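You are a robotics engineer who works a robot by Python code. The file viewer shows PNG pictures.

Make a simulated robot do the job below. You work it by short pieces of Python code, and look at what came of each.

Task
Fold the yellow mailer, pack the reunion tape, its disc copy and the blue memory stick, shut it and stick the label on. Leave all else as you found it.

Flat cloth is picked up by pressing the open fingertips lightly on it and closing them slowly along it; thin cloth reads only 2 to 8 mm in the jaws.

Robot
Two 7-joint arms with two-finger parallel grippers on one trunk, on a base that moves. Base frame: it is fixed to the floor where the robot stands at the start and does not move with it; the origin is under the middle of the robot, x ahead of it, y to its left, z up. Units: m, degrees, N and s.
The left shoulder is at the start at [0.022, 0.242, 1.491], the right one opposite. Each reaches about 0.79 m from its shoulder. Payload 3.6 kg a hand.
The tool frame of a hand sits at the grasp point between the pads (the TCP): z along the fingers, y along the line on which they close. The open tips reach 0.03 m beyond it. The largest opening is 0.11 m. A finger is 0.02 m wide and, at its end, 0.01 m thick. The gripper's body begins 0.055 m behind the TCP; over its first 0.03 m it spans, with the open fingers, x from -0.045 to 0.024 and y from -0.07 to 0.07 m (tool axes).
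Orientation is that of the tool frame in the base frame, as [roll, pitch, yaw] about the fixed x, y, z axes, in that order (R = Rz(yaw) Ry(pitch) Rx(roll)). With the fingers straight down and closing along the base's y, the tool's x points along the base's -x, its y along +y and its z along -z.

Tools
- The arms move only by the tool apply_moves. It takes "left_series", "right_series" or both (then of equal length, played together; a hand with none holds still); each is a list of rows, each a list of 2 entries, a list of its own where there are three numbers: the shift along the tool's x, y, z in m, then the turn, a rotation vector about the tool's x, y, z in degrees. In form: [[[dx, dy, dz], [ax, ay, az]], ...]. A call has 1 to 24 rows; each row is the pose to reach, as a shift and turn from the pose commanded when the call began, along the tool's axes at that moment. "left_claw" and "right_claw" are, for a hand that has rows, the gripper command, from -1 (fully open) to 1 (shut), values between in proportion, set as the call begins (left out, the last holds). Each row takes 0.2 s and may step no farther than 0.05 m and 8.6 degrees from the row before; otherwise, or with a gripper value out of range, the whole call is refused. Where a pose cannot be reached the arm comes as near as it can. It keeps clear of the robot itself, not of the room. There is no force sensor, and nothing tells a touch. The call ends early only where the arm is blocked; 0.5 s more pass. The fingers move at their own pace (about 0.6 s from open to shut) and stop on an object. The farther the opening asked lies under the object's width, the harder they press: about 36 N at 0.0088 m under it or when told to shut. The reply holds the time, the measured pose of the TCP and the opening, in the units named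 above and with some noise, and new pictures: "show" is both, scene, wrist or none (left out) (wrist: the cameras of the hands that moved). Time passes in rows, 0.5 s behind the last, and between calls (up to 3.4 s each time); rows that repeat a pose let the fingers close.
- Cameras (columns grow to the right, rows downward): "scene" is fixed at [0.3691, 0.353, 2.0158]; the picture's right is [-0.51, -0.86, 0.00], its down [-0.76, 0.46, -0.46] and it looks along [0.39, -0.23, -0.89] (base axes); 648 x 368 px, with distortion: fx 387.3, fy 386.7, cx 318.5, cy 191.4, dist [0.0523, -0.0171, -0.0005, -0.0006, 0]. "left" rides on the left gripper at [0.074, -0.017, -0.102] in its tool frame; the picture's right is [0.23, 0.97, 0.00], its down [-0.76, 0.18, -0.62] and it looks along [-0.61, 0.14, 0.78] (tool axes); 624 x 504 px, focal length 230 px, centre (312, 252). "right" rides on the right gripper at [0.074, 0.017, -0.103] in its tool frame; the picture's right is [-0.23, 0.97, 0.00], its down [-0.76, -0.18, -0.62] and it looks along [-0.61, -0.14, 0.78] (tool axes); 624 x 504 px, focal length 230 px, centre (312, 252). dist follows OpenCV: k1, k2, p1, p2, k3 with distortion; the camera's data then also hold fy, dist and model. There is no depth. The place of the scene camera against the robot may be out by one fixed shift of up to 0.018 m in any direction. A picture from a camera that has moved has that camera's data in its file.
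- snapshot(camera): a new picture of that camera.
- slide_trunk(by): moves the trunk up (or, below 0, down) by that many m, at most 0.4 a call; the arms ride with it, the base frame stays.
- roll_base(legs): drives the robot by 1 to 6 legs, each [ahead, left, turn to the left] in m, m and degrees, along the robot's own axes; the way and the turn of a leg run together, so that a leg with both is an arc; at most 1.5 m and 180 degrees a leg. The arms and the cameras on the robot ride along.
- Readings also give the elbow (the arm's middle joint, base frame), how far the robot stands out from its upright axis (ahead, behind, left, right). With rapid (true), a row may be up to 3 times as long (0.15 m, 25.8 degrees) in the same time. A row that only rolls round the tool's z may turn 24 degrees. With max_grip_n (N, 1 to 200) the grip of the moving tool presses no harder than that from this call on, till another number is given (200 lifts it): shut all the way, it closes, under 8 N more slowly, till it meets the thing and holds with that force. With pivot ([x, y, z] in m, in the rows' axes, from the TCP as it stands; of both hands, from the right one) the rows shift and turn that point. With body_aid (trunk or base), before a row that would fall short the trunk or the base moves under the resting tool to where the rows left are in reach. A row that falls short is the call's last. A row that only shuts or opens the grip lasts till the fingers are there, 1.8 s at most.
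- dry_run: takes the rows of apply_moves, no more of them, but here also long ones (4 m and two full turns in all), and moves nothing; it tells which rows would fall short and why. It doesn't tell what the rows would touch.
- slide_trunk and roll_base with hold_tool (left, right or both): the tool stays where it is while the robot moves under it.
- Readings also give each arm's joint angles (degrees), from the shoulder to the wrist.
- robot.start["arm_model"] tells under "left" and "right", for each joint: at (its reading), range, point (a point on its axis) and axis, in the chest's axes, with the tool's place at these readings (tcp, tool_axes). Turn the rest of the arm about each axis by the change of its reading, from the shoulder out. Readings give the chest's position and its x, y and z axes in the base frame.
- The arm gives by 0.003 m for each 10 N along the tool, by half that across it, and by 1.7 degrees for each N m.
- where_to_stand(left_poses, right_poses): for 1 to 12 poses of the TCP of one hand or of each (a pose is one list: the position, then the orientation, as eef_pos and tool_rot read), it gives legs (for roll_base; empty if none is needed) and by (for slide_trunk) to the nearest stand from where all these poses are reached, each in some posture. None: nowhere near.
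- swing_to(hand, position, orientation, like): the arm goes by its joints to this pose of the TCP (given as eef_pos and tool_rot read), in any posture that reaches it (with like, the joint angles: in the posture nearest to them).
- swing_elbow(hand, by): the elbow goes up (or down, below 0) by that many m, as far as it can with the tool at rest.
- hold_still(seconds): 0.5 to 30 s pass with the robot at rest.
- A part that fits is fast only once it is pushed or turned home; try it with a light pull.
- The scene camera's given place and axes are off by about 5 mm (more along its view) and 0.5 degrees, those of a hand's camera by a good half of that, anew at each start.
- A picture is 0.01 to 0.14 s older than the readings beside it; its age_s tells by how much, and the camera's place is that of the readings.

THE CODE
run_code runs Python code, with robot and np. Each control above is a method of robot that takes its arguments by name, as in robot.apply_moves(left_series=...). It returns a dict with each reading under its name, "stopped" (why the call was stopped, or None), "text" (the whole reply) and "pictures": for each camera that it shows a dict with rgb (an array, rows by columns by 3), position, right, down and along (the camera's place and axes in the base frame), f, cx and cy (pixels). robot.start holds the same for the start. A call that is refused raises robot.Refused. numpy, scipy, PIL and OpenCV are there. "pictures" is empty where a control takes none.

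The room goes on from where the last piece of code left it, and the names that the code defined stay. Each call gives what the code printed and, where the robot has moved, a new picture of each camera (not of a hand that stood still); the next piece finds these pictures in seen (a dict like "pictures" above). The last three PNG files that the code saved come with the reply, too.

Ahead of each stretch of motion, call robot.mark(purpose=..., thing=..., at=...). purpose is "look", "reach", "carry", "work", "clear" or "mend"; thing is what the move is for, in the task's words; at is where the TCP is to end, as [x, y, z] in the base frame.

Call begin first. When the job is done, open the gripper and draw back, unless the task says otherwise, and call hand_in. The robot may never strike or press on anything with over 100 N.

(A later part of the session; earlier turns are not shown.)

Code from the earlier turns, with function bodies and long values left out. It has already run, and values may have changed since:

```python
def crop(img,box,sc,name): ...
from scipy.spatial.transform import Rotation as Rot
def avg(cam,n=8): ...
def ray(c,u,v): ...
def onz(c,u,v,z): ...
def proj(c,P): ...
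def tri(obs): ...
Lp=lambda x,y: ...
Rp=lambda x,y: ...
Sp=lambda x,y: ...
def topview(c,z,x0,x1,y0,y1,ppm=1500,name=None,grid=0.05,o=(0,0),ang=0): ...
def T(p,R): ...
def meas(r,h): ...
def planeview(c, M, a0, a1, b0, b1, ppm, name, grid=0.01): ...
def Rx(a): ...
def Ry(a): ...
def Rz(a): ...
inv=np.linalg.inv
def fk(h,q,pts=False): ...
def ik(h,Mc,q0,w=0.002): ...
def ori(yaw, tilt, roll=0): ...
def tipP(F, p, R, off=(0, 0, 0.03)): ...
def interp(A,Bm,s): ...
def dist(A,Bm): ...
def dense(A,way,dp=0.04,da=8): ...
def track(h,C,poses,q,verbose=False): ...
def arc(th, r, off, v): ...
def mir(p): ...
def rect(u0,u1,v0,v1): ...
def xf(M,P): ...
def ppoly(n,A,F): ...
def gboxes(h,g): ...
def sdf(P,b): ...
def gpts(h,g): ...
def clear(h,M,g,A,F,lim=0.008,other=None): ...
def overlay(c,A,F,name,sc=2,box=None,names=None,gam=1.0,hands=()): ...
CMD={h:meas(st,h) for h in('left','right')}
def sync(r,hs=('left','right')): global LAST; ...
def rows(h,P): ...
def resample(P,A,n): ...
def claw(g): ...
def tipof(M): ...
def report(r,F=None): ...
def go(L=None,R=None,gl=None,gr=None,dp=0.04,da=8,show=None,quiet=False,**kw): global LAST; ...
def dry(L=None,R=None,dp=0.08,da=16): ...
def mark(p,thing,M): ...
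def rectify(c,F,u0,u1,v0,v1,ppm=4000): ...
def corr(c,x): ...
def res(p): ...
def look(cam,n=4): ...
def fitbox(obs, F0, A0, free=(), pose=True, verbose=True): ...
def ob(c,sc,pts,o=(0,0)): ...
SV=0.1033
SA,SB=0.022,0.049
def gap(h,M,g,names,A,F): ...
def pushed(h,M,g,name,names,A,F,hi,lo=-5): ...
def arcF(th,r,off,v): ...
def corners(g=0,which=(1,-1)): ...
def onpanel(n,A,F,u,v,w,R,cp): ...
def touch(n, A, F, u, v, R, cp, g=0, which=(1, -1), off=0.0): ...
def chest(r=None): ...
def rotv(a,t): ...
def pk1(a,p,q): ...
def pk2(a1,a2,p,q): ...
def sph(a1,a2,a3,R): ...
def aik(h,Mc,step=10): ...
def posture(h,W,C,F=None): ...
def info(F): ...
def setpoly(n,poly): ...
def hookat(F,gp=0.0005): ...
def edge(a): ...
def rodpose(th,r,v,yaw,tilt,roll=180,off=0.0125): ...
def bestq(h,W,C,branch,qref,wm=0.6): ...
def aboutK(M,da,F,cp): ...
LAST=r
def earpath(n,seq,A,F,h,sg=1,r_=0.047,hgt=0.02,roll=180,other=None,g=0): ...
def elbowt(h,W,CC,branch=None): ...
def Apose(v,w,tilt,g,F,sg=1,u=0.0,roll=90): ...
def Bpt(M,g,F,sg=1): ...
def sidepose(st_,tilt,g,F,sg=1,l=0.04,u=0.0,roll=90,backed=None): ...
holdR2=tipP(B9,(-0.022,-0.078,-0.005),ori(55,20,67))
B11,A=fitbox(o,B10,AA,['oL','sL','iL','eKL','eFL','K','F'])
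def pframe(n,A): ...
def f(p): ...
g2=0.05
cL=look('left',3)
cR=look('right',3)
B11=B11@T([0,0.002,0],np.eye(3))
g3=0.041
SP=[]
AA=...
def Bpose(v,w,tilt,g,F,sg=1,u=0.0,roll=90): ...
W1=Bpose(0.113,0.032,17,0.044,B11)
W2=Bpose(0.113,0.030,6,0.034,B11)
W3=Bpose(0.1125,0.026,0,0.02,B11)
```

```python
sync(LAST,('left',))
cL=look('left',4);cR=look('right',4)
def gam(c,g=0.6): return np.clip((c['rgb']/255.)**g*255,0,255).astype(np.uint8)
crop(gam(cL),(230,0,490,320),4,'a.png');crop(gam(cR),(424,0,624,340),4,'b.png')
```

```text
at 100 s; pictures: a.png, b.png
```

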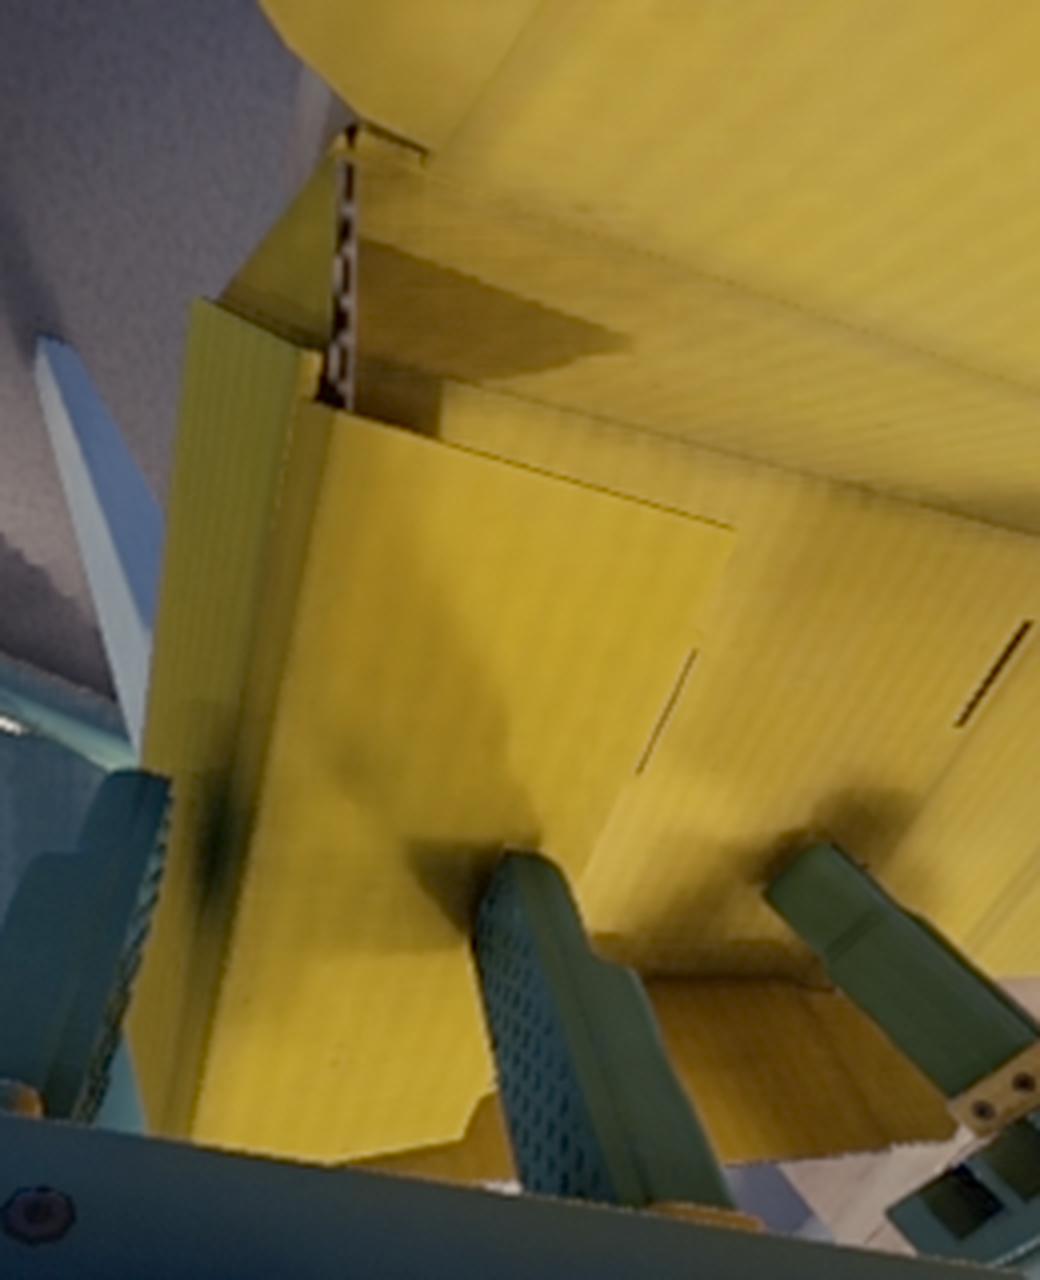

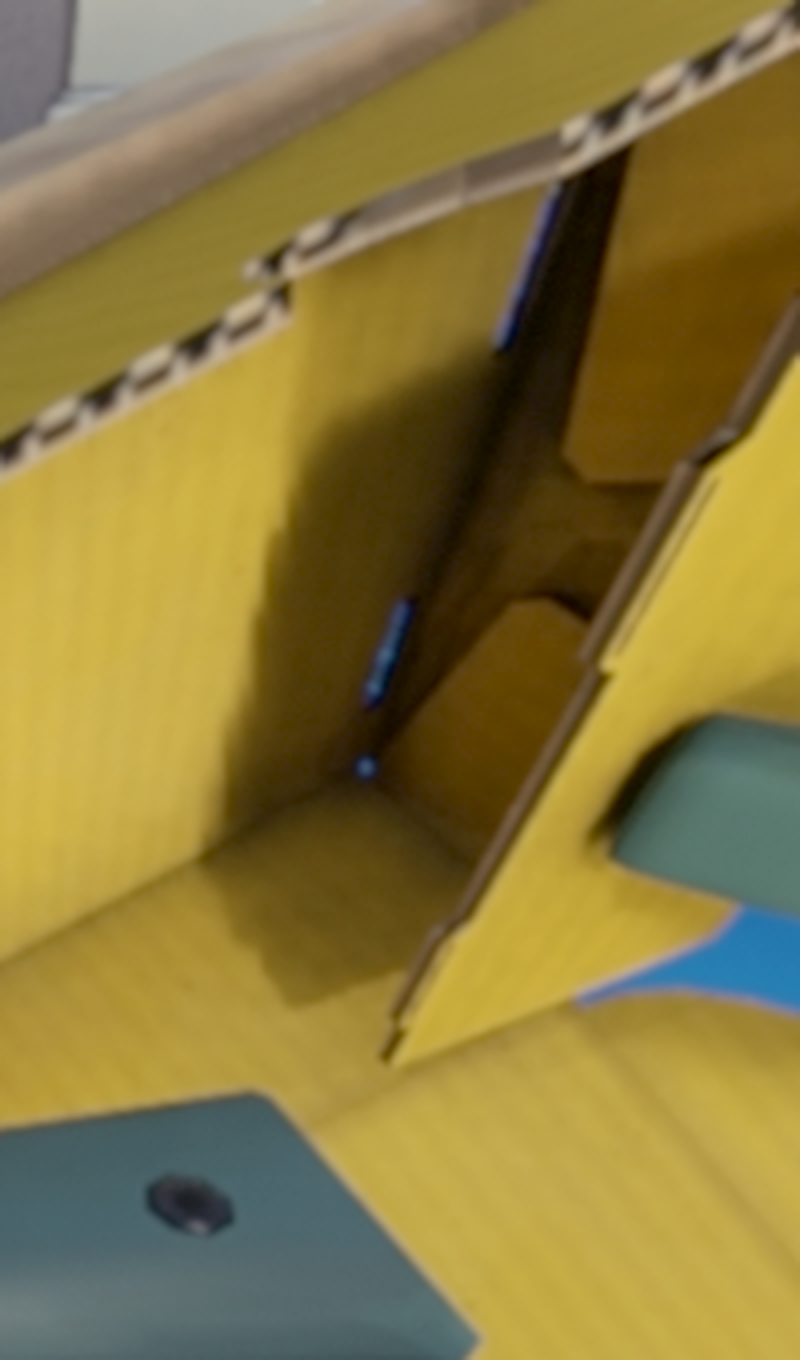

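```python
o=ob(cL,4,[(200,298,'oL',.0685,.11),(735,527,'iL',.060,.241),(1030,622,'base',SB,-SV),(958,726,'base',SA,-SV),(425,160,'K',.13,.099)],(230,0))+ob(cR,4,[(406,600,'base',SA,SV),(372,702,'base',SB,SV),(503,350,'base',-SA,SV),(290,322,'F',-.1285,-.010),(570,140,'F',-.1285,.010),(392,1062,'iL',.060,.241)],(424,0))
A.update(oL=89,sL=28,iL=68,eFL=96,eKL=97)
B12,A=fitbox(o,B11,A,['K','F','iL']);BOX=B12;info(B12)
Mm=meas(LAST,'left');print(xf(inv(B12)@Mm,corners(0.0575))[:4],Rot.from_matrix((inv(B12)@Mm)[:3,:3]).as_euler('xyz',degrees=True))
C=chest()
RF=ori(90,28,180)
wayR=[tipP(B12,(-0.028,-0.078,0.045),ori(62,21,95)),tipP(B12,(-0.045,-0.088,0.088),ori(80,25,150)),tipP(B12,(-0.080,-0.092,0.08),RF),tipP(B12,(-0.078,-0.07,0.022),RF)]
for M in dense(CMD['right'],wayR,0.02,12): print(xf(inv(B12),tipof(M))[0],clear('right',M,0.036,A,B12,other=('left',Mm,0.055),lim=0.006))
RK=ori(90,48,180)
wayK=[tipP(B12,(-0.072,-0.10,0.085),RF),tipP(B12,(0.0,-0.17,0.085),ori(90,40,180)),tipP(B12,(0.080,-0.192,0.06),RK),tipP(B12,(0.078,-0.138,0.02),RK)]
for M in dense(wayR[-1],wayK,0.025,12): print(xf(inv(B12),tipof(M))[0],clear('right',M,0.04,A,B12,other=('left',Mm,0.055),lim=0.006))
print(clear('right',tipP(B12,(0.068,-0.138,0.02),RK),0.002,{**A,'K':90,'eKR':0},B12),clear('left',Mm,0.055,{**A,'K':90,'eKR':0},B12))
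dry(R=wayR+wayK)
```

```text
shift [-0.0008 -0.0017 -0.8631] {'K': 71.4, 'F': 75.6, 'iL': 68.3} res [ 0.8 -1.6 -5.9  2.4 -1.6  1.1 -0.9  0.6 -0.8 -0.1  0.1  0.9 -1.9  4.1 -1.3  0.9  2.7 -7.1 -6.5  5.8  4.7 -0. ]
yaw 20.0 centre in table frame [ 0.0813 -0.1036  0.0013]
[[-0.006   0.0631  0.0648]
 [-0.006   0.0554  0.067 ]
 [-0.0066  0.1203  0.0483]
 [-0.0067  0.128   0.0461]] [163.9     -0.1      0.5769]
[-0.0253 -0.0737  0.0117] ['base/tip- 2', 'table/tip- 3']
[-0.0267 -0.0759  0.0283] []
[-0.028 -0.078  0.045] []
[-0.0324 -0.0807  0.0556] []
[-0.0368 -0.0832  0.0663] []
[-0.0409 -0.0856  0.0771] []
[-0.045 -0.088  0.088] []
[-0.0626 -0.0901  0.0839] []
[-0.08  -0.092  0.08 ] []
[-0.0795 -0.0865  0.0655] []
[-0.079 -0.081  0.051] []
[-0.0785 -0.0755  0.0365] []
[-0.078 -0.07   0.022] []
[-0.076 -0.08   0.043] []
[-0.074 -0.09   0.064] []
[-0.072 -0.1    0.085] []
[-0.0576 -0.1139  0.0849] []
[-0.0432 -0.1279  0.0849] []
[-0.0288 -0.1419  0.0849] []
[-0.0144 -0.1559  0.0849] []
[ 0.    -0.17   0.085] []
[ 0.02   -0.1755  0.0787] []
[ 0.04   -0.1809  0.0724] []
[ 0.06   -0.1865  0.0662] []
[ 0.08  -0.192  0.06 ] []
[ 0.0793 -0.174   0.0467] []
[ 0.0787 -0.156   0.0333] ['eKR/tip+ 6']
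[ 0.078 -0.138  0.02 ] ['eKR/tip+ 5']
['eKR/tip- -1'] ['wL/cam -1', 'oL/tip- 6', 'iL/tip+ -2']
14 rows: right hand would fall short: row 13, 14 (row 13: the arm is stretched; short by 0.047 m and 4.0 degrees; the last pose is in reach with the trunk moved by -0.15 m; with body_aid the robot looks for a place from which the rows are in reach)
at 100 s; pictures: scene
```

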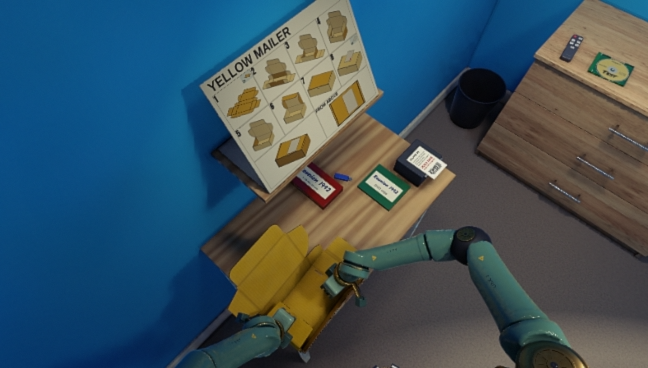

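```python
WL=Bpose(0.1145,0.047,26,0.052,B12,u=-0.010)
print(xf(inv(B12)@WL,corners(0.052))[:4],clear('left',WL,0.052,{**A,'K':90},B12))
mark('mend','yellow mailer left side wall',WL)
r=go(L=[WL],gl=0.052,da=4,max_grip_n=12)
mark('reach','yellow mailer front wall',wayR[-1])
r=go(R=wayR,gr=0.04,dp=0.04,da=8.4)
cL=look('left',3);cR=look('right',3)
overlay(cL,A,B12,'a.png',2,gam=0.7);overlay(cR,A,B12,'b.png',2,gam=0.7)
```

```text
[[-0.019   0.0669  0.0702]
 [-0.019   0.0597  0.0737]
 [-0.019   0.1154  0.0466]
 [-0.019   0.1226  0.0431]] ['wL/cam -2', 'oL/tip- 2', 'sL/tip- 8', 'iL/tip+ 2']
left tip [-0.0116  0.0917  0.0566] err mm [-1.6  1.  -0.9] deg 0.5 w 0.0519 q [  96.   26. -138.  104.   68.  -23.  -61.] elb t 0.46 z 1.27
right tip [-0.0212 -0.0737  0.0018] err mm [ 2.7 -2.1  6.8] deg 0.8 w 0.0001 q [  67.   29. -102.   84. -121.   51. -143.] elb t -0.23 z 1.15
t 101.7 stopped None
left tip [-0.0102  0.0906  0.0573] err mm [-0.2 -0.1 -0.2] deg 0.4 w 0.0521 q [  96.   26. -138.  104.   69.  -23.  -61.] elb t 0.46 z 1.27
right tip [-0.076  -0.071   0.0257] err mm [ 2.  -1.   3.7] deg 0.6 w 0.0399 q [  59.   37.  -89.   89. -110.   64.  -80.] elb t -0.26 z 1.13
t 105.4 stopped None
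at 105 s; pictures: scene, right, left, a.png, b.png
```

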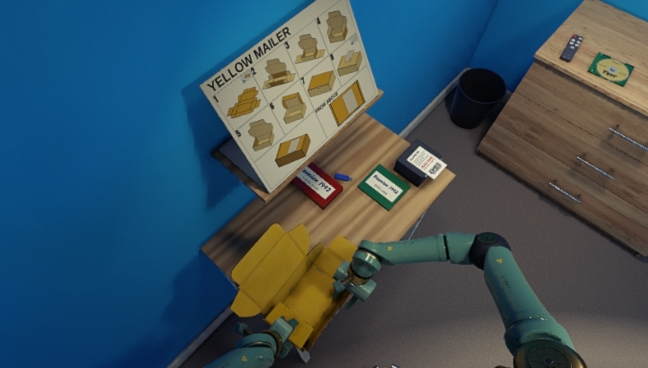

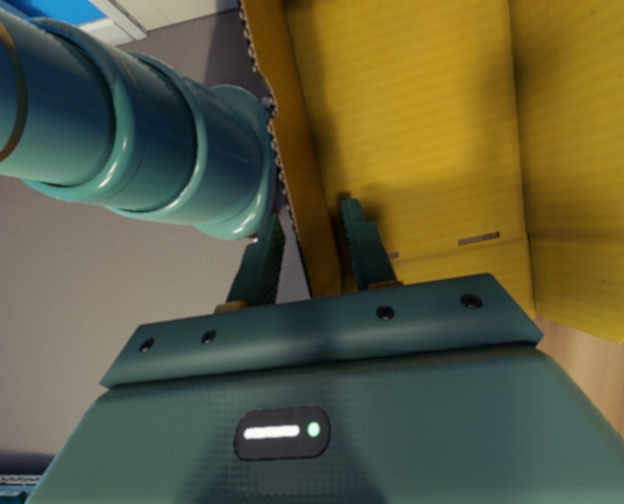

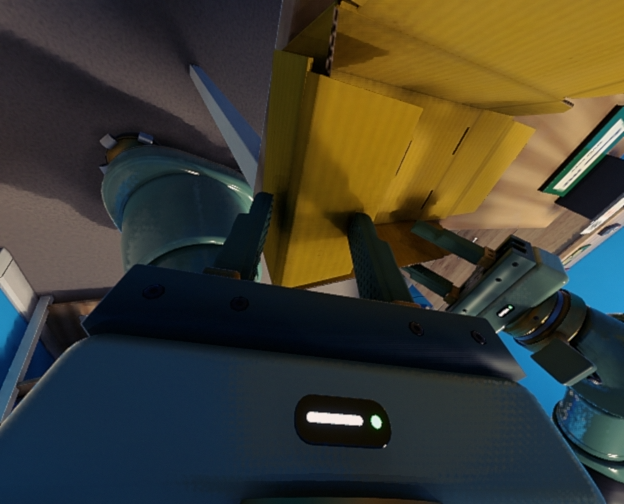

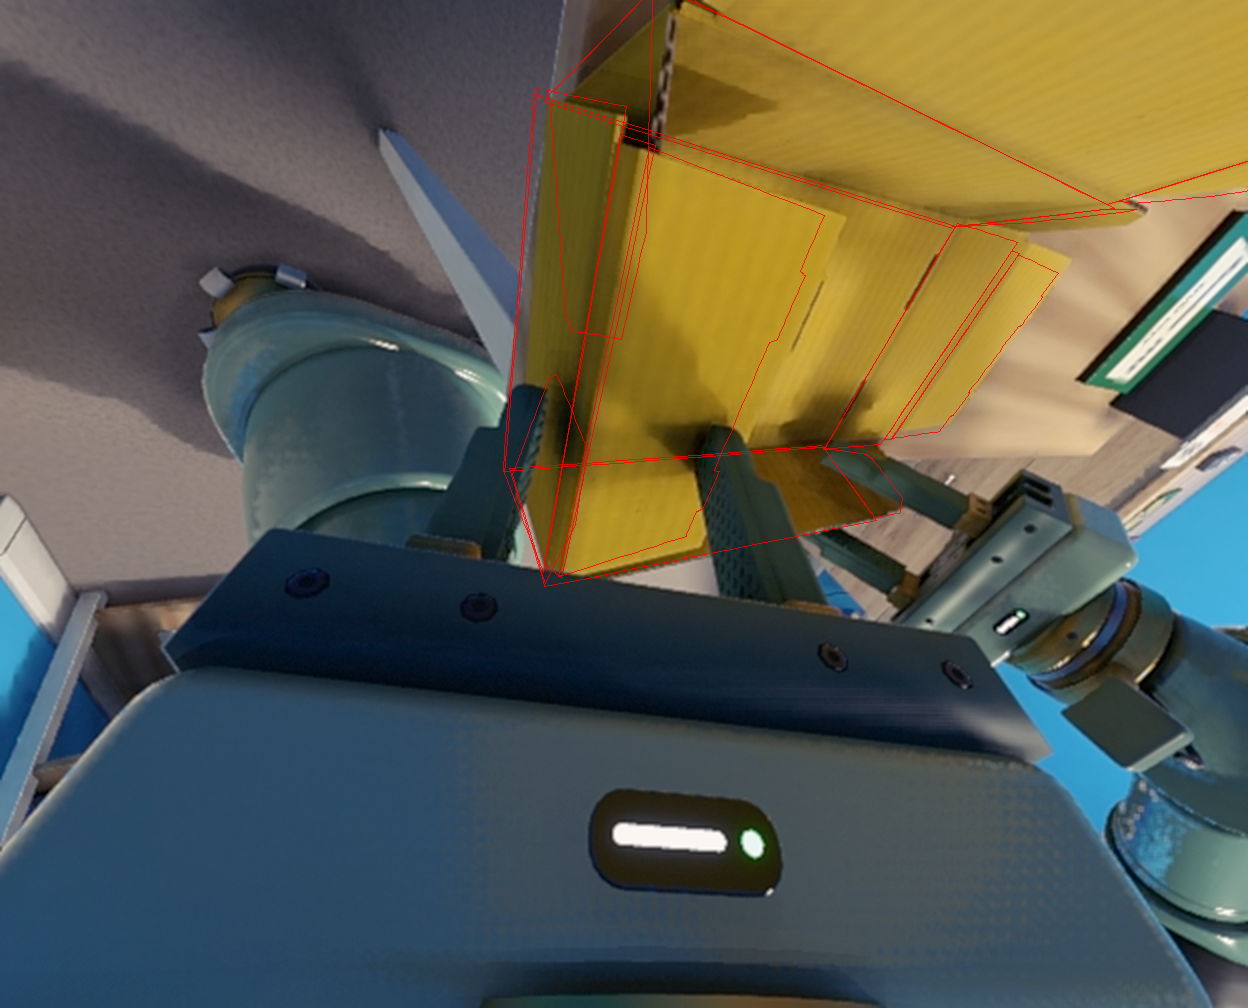

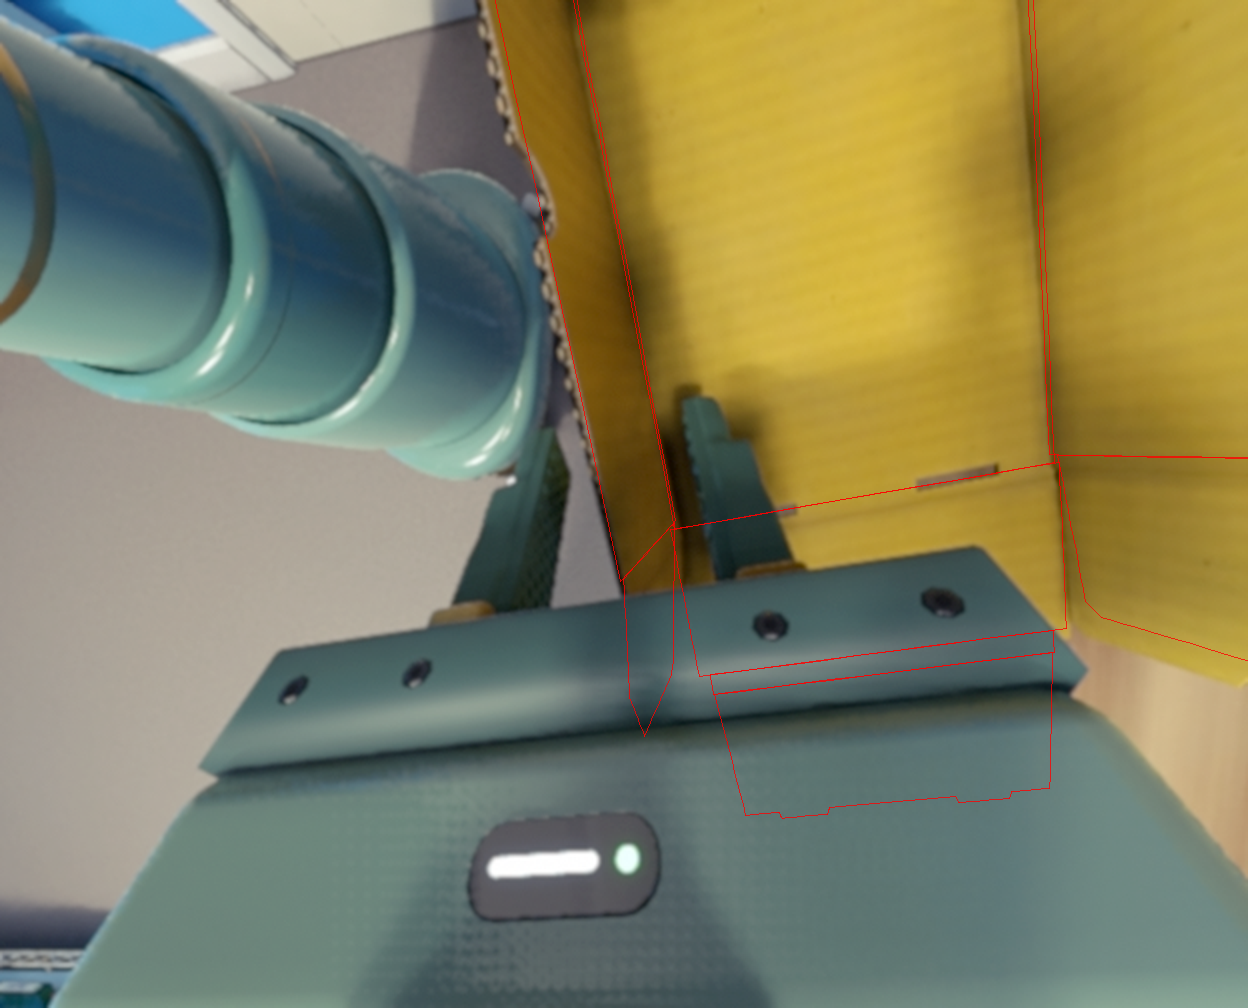

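```python
B12=B12@T([0,-0.005,0],np.eye(3));BOX=B12
CMD['right'][:3,3]+=B12[:3,:3]@np.array([0.001,0,0.002])
Hf=T([-0.067,0,0],Ry(3))@T([0.067,0,0],np.eye(3))
WF=B12@Hf@tipP(np.eye(4),(-0.0675,-0.066,0.021),RF)
mark('work','yellow mailer front wall',WF)
r=go(R=[interp(CMD['right'],WF,0.5),WF,WF,WF],gr=0.0,max_grip_n=12)
cL=look('left',3);cR=look('right',3)
AA={**A,'F':92}
overlay(cL,AA,B12,'a.png',2,gam=0.7);overlay(cR,AA,B12,'b.png',2,gam=0.7)
```

```text
left tip [-0.0101  0.0956  0.0572] err mm [-0.1 -0.1 -0.3] deg 0.4 w 0.0521 q [  96.   26. -138.  104.   68.  -23.  -61.] elb t 0.46 z 1.27
right tip [-0.0652 -0.0682  0.0244] err mm [ 1.2 -2.2  3.4] deg 0.5 w 0.022 q [  61.   34.  -89.   83. -107.   68.  -84.] elb t -0.25 z 1.13
t 106.7 stopped None
at 108 s; pictures: scene, right, a.png, b.png
```

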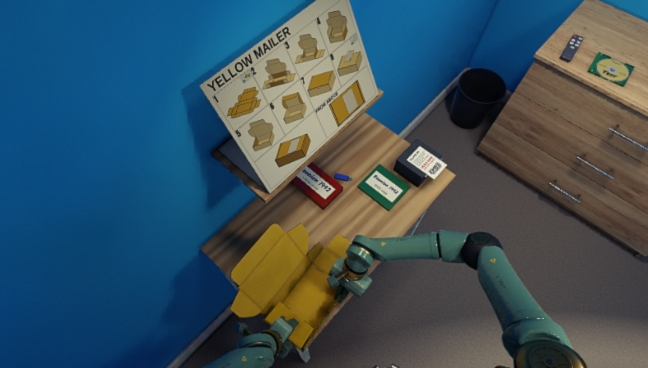

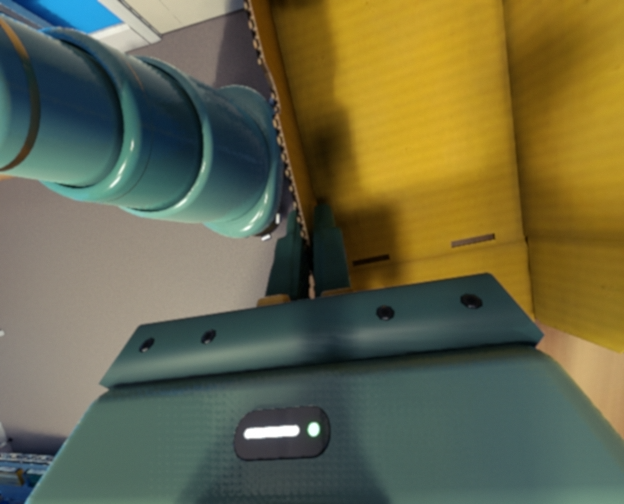

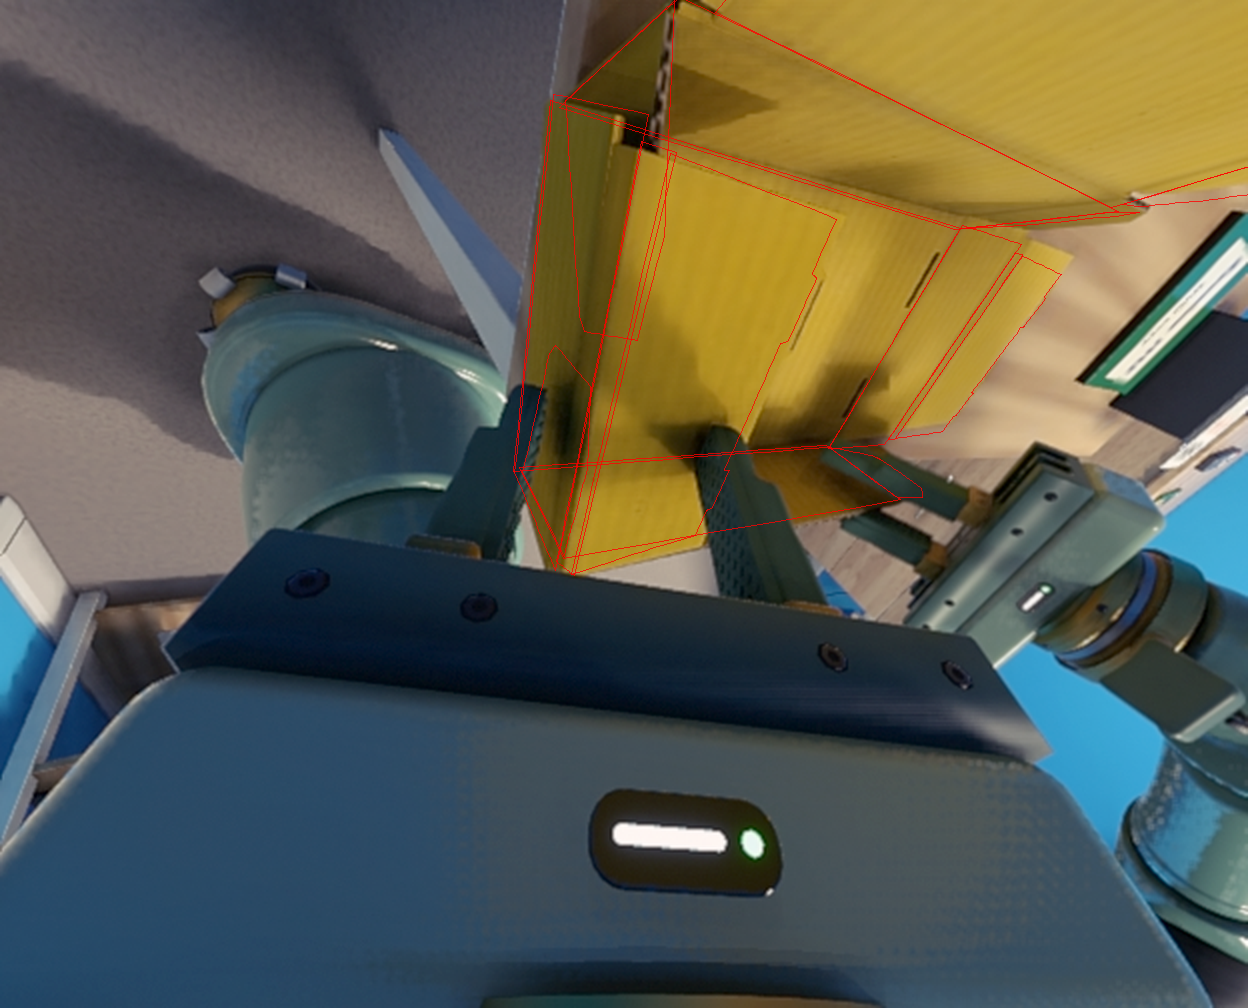

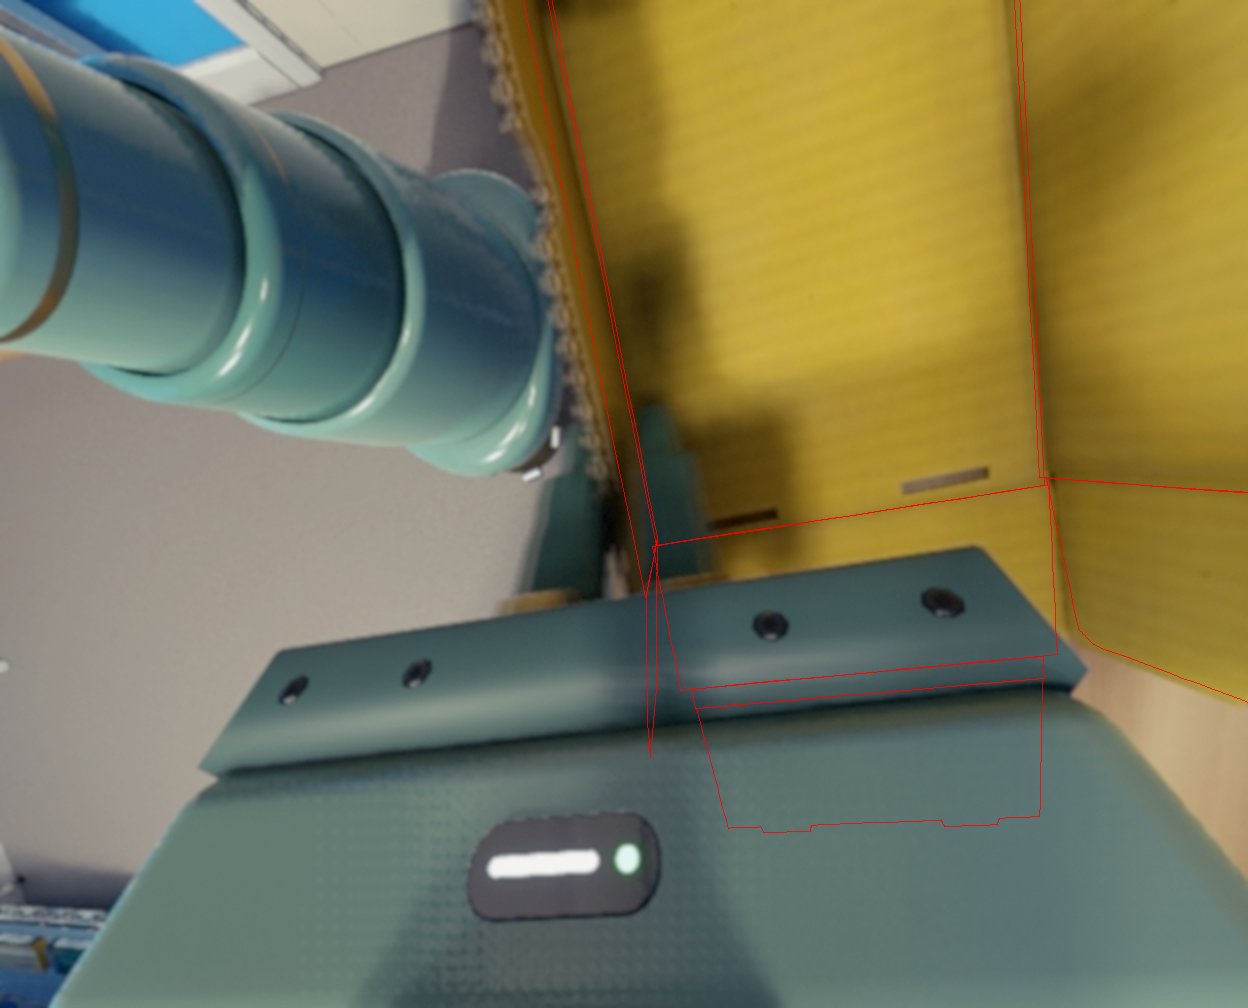

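```python
r=robot.hold_still(seconds=0.5);LAST=r;report(r)
cL=look('left',3);cR=look('right',3)
overlay(cL,AA,B12,'a.png',3,(200,0,600,320),gam=0.7);overlay(cR,AA,B12,'b.png',2,gam=0.7)
```

```text
left tip [-0.0101  0.0957  0.0572] err mm [-0.1 -0.  -0.3] deg 0.4 w 0.052 q [  96.   26. -138.  104.   68.  -23.  -61.] elb t 0.46 z 1.27
right tip [-0.0655 -0.0676  0.0245] err mm [ 0.9 -1.6  3.5] deg 0.9 w 0.0026 q [  60.   34.  -89.   83. -107.   68.  -84.] elb t -0.25 z 1.13
t 108.2 stopped None
at 108 s; pictures: scene, a.png, b.png
```

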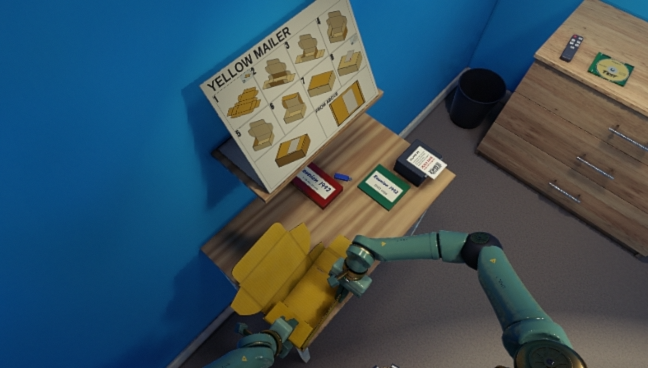

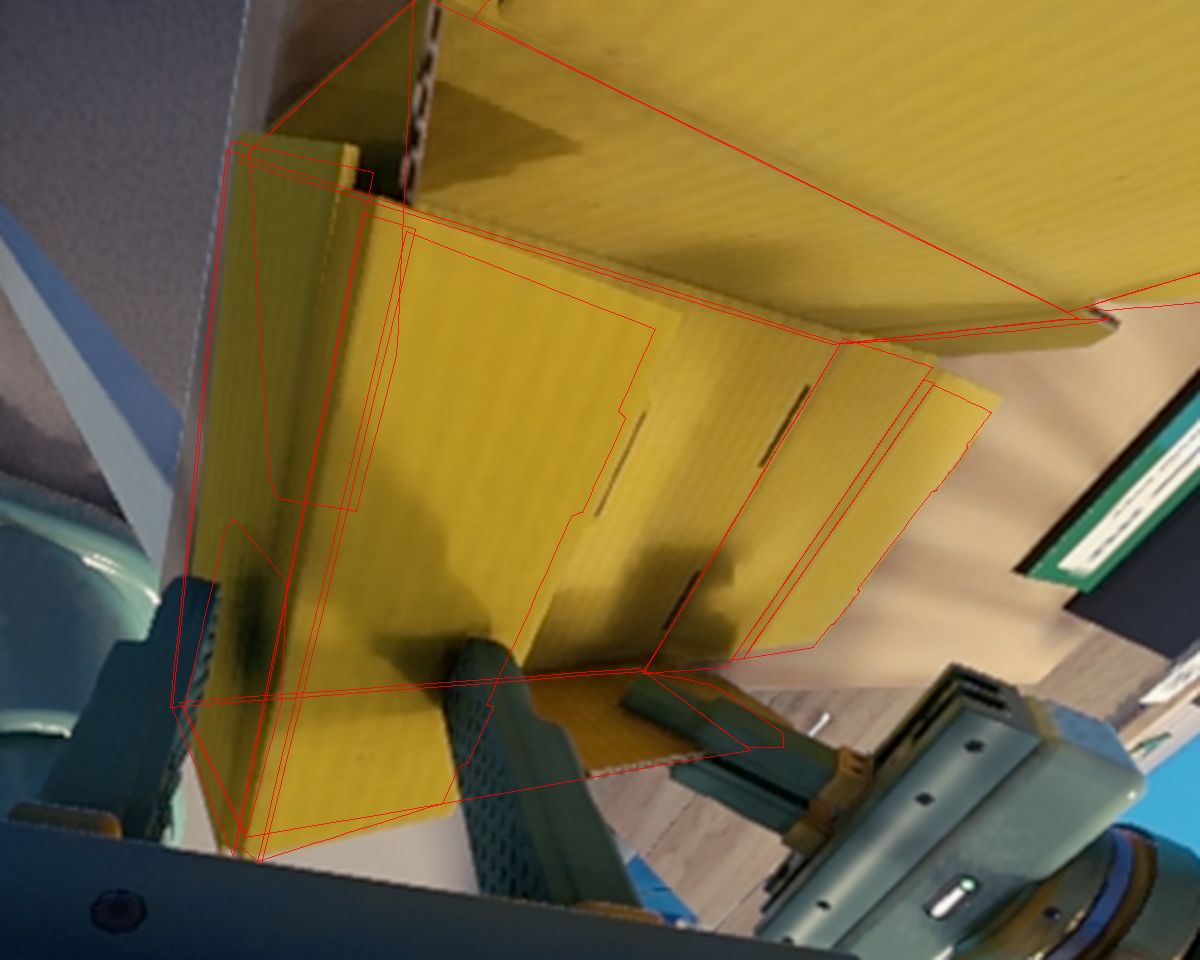

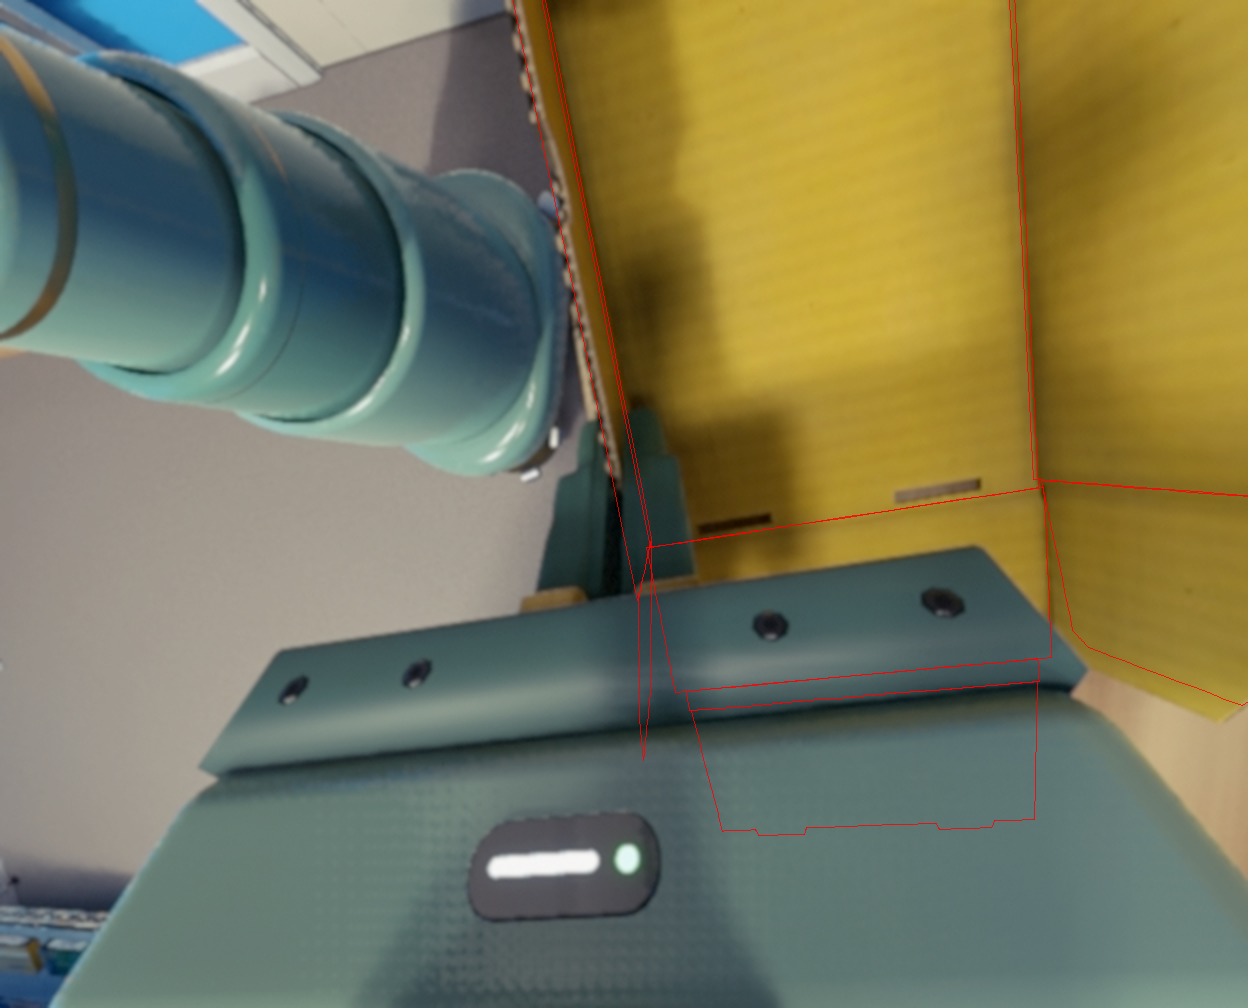

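```python
B13=B12@T([0.002,-0.001,0],Rz(-0.6));BOX=B13
A.update(F=85,oL=85,eKR=-8)
RK=ori(58,42,180)
wayK=[tipP(B13,(-0.066,-0.085,0.06),RF),tipP(B13,(-0.05,-0.11,0.088),ori(84,30,180)),tipP(B13,(0.02,-0.165,0.085),ori(68,38,180)),tipP(B13,(0.068,-0.172,0.058),RK),tipP(B13,(0.082,-0.152,0.028),RK)]
for M in dense(CMD['right'],wayK,0.02,12): print(xf(inv(B13),tipof(M))[0],clear('right',M,0.055,A,B13,other=('left',CMD['left'],0.052),lim=0.006))
AA={**A,'K':91,'eKR':32}
WK=tipP(B13,xf(pframe('eKR',AA),[0.067+0.024,-0.107-0.026,-0.0013])[0],RK)
print(xf(inv(B13),tipof(WK)),clear('right',WK,0.003,AA,B13),posture('right',wayK[-1],chest()))
dry(R=wayK+[WK])
```

```text
[-0.0671 -0.0721  0.034 ] []
[-0.0666 -0.0786  0.047 ] []
[-0.066 -0.085  0.06 ] []
[-0.0607 -0.0933  0.0693] []
[-0.0553 -0.1016  0.0787] []
[-0.05  -0.11   0.088] []
[-0.036  -0.1209  0.0874] []
[-0.0221 -0.1318  0.0867] []
[-0.0081 -0.1428  0.0861] []
[ 0.006  -0.1539  0.0856] []
[ 0.02  -0.165  0.085] []
[ 0.036  -0.1673  0.076 ] []
[ 0.052  -0.1696  0.067 ] []
[ 0.068 -0.172  0.058] []
[ 0.075 -0.162  0.043] []
[ 0.082 -0.152  0.028] []
[[ 0.0531 -0.1292  0.0228]] ['eKR/fin- -1'] d 0.58 | + elb z 1.06-1.19 best mg 43 [67, 24, -99, 45, -56, 49, -99] | - elb z 1.06-1.19 best mg 43 [55, 23, -66, 45, 120, -61, 119]
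7 rows: every row is in reach
at 108 s; pictures: scene
```

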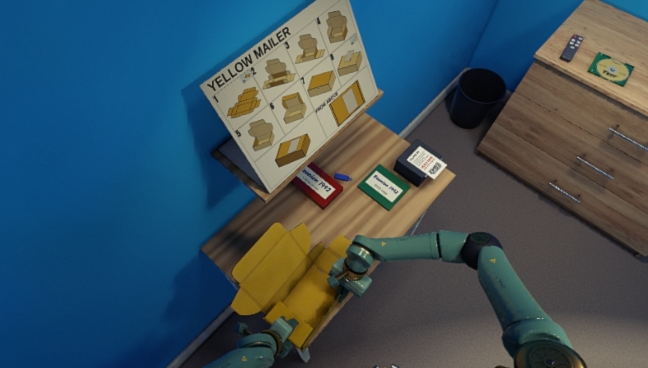

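```python
mark('reach','yellow mailer back right ear',wayK[-1])
r=go(R=[CMD['right'].copy(),CMD['right'].copy()]+wayK,gr=0.055,dp=0.04,max_grip_n=200)
cL=look('left',3);cR=look('right',3)
overlay(cL,A,B13,'a.png',3,(200,0,600,320),gam=0.7);overlay(cR,A,B13,'b.png',2,gam=0.7)
```

```text
left tip [-0.0131  0.0965  0.0571] err mm [-0.1 -0.1 -0.4] deg 0.5 w 0.052 q [  96.   26. -138.  104.   69.  -23.  -61.] elb t 0.46 z 1.27
right tip [ 0.0823 -0.153   0.0345] err mm [ 0.3 -1.   6.5] deg 0.5 w 0.0555 q [ 57.  25. -71.  48. -88.  58. -93.] elb t -0.21 z 1.12
t 111.5 stopped None
at 111 s; pictures: scene, right, a.png, b.png
```

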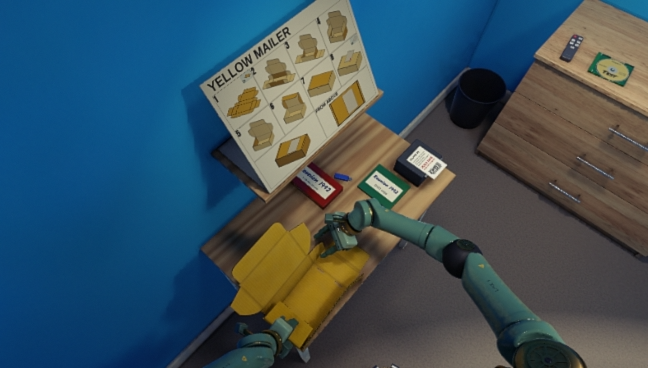

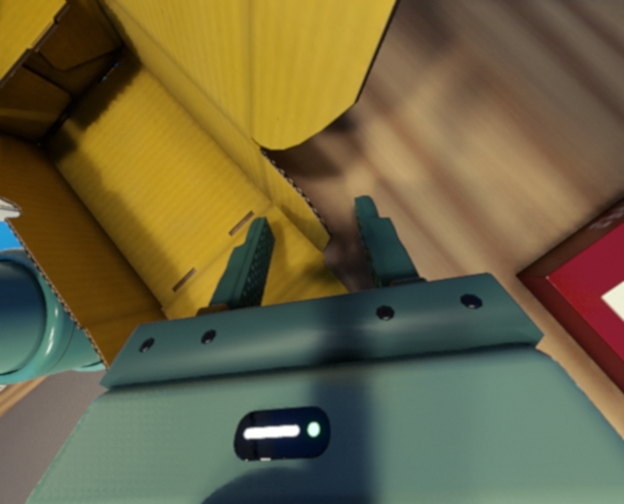

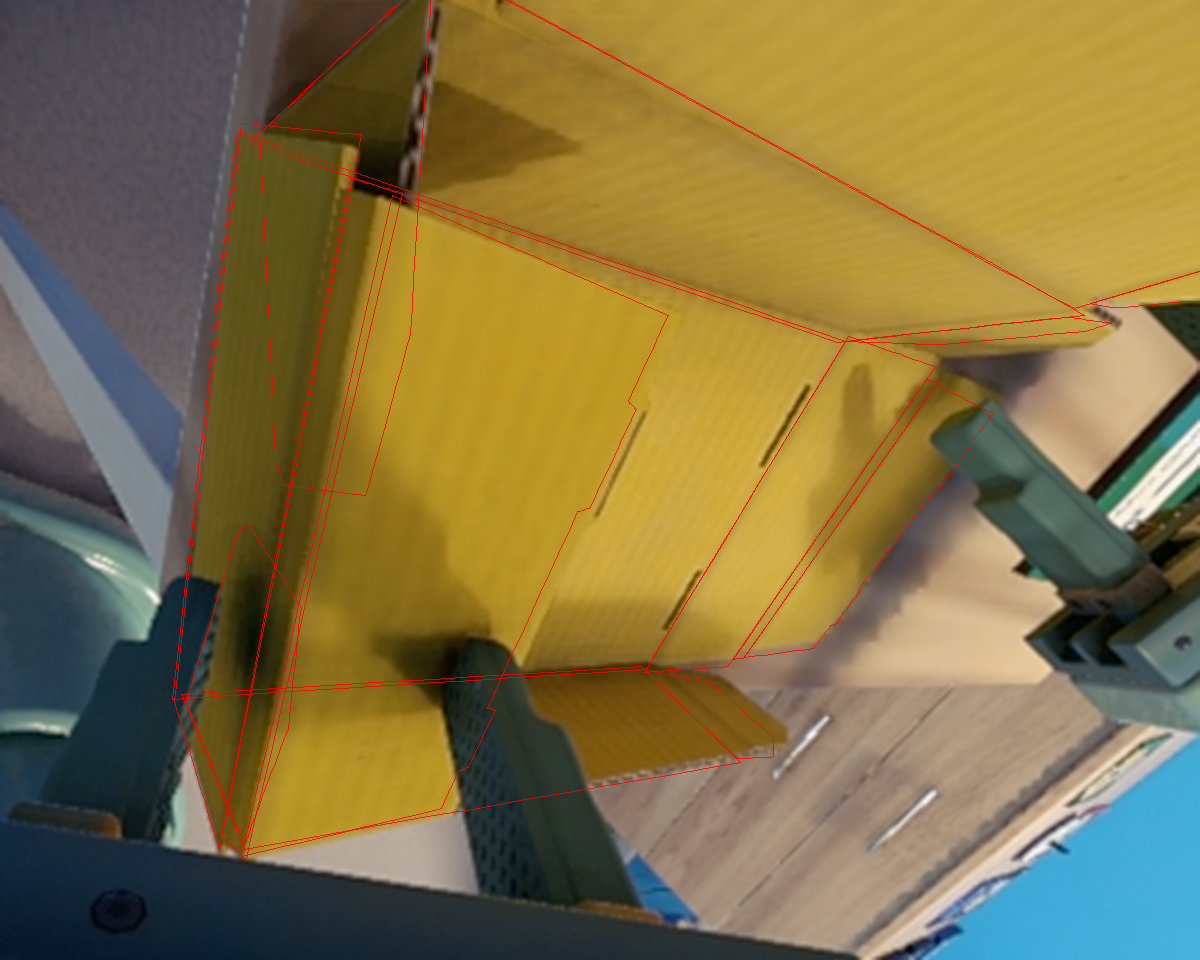

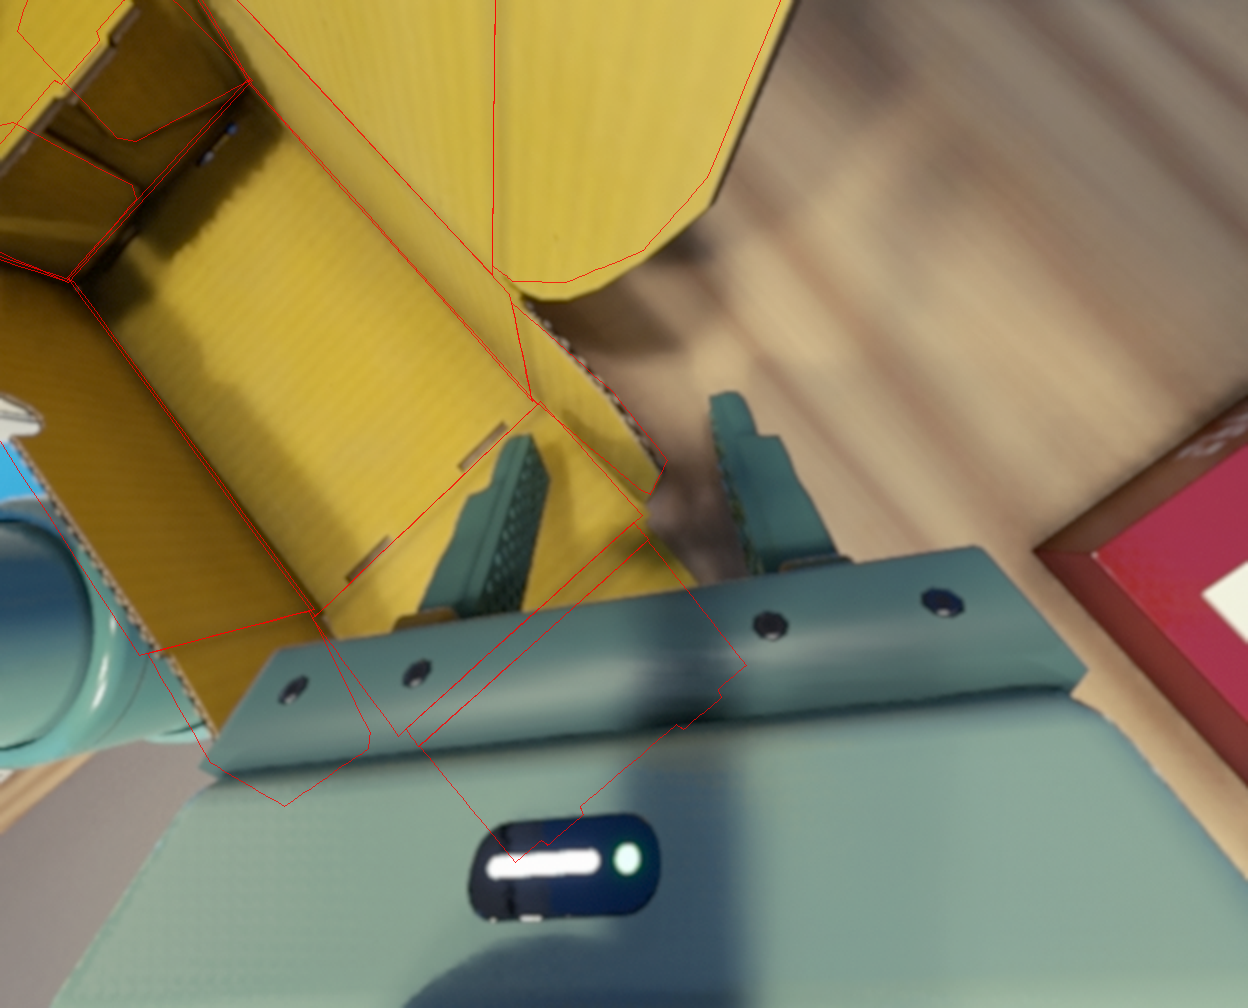

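```python
sync(LAST,('right',))
AA={**A,'K':91,'eKR':32}
B13b=B13@T([-0.002,0.002,0],np.eye(3))
WK=tipP(B13b,xf(pframe('eKR',AA),[0.067+0.022,-0.107-0.026,-0.0013])[0],RK)
mark('work','yellow mailer back wall',WK)
r=go(R=[WK],gr=0.012,dp=0.011,quiet=True)
r=go(R=[WK],gr=0.0,max_grip_n=20)
cL=look('left',3);cR=look('right',3)
overlay(cL,AA,B13b,'a.png',3,(200,0,600,320),gam=0.7);overlay(cR,AA,B13b,'b.png',2,gam=0.7)
```

```text
left tip [-0.013   0.0965  0.057 ] err mm [-0.  -0.1 -0.5] deg 0.5 w 0.0519 q [  96.   26. -138.  104.   69.  -23.  -61.] elb t 0.46 z 1.27
right tip [ 0.0527 -0.1257  0.0186] err mm [ 1.6  1.5 -2.1] deg 0.4 w 0.0022 q [ 53.  29. -73.  60. -91.  52. -82.] elb t -0.23 z 1.10
t 113.8 stopped None
at 114 s; pictures: scene, right, a.png, b.png
```

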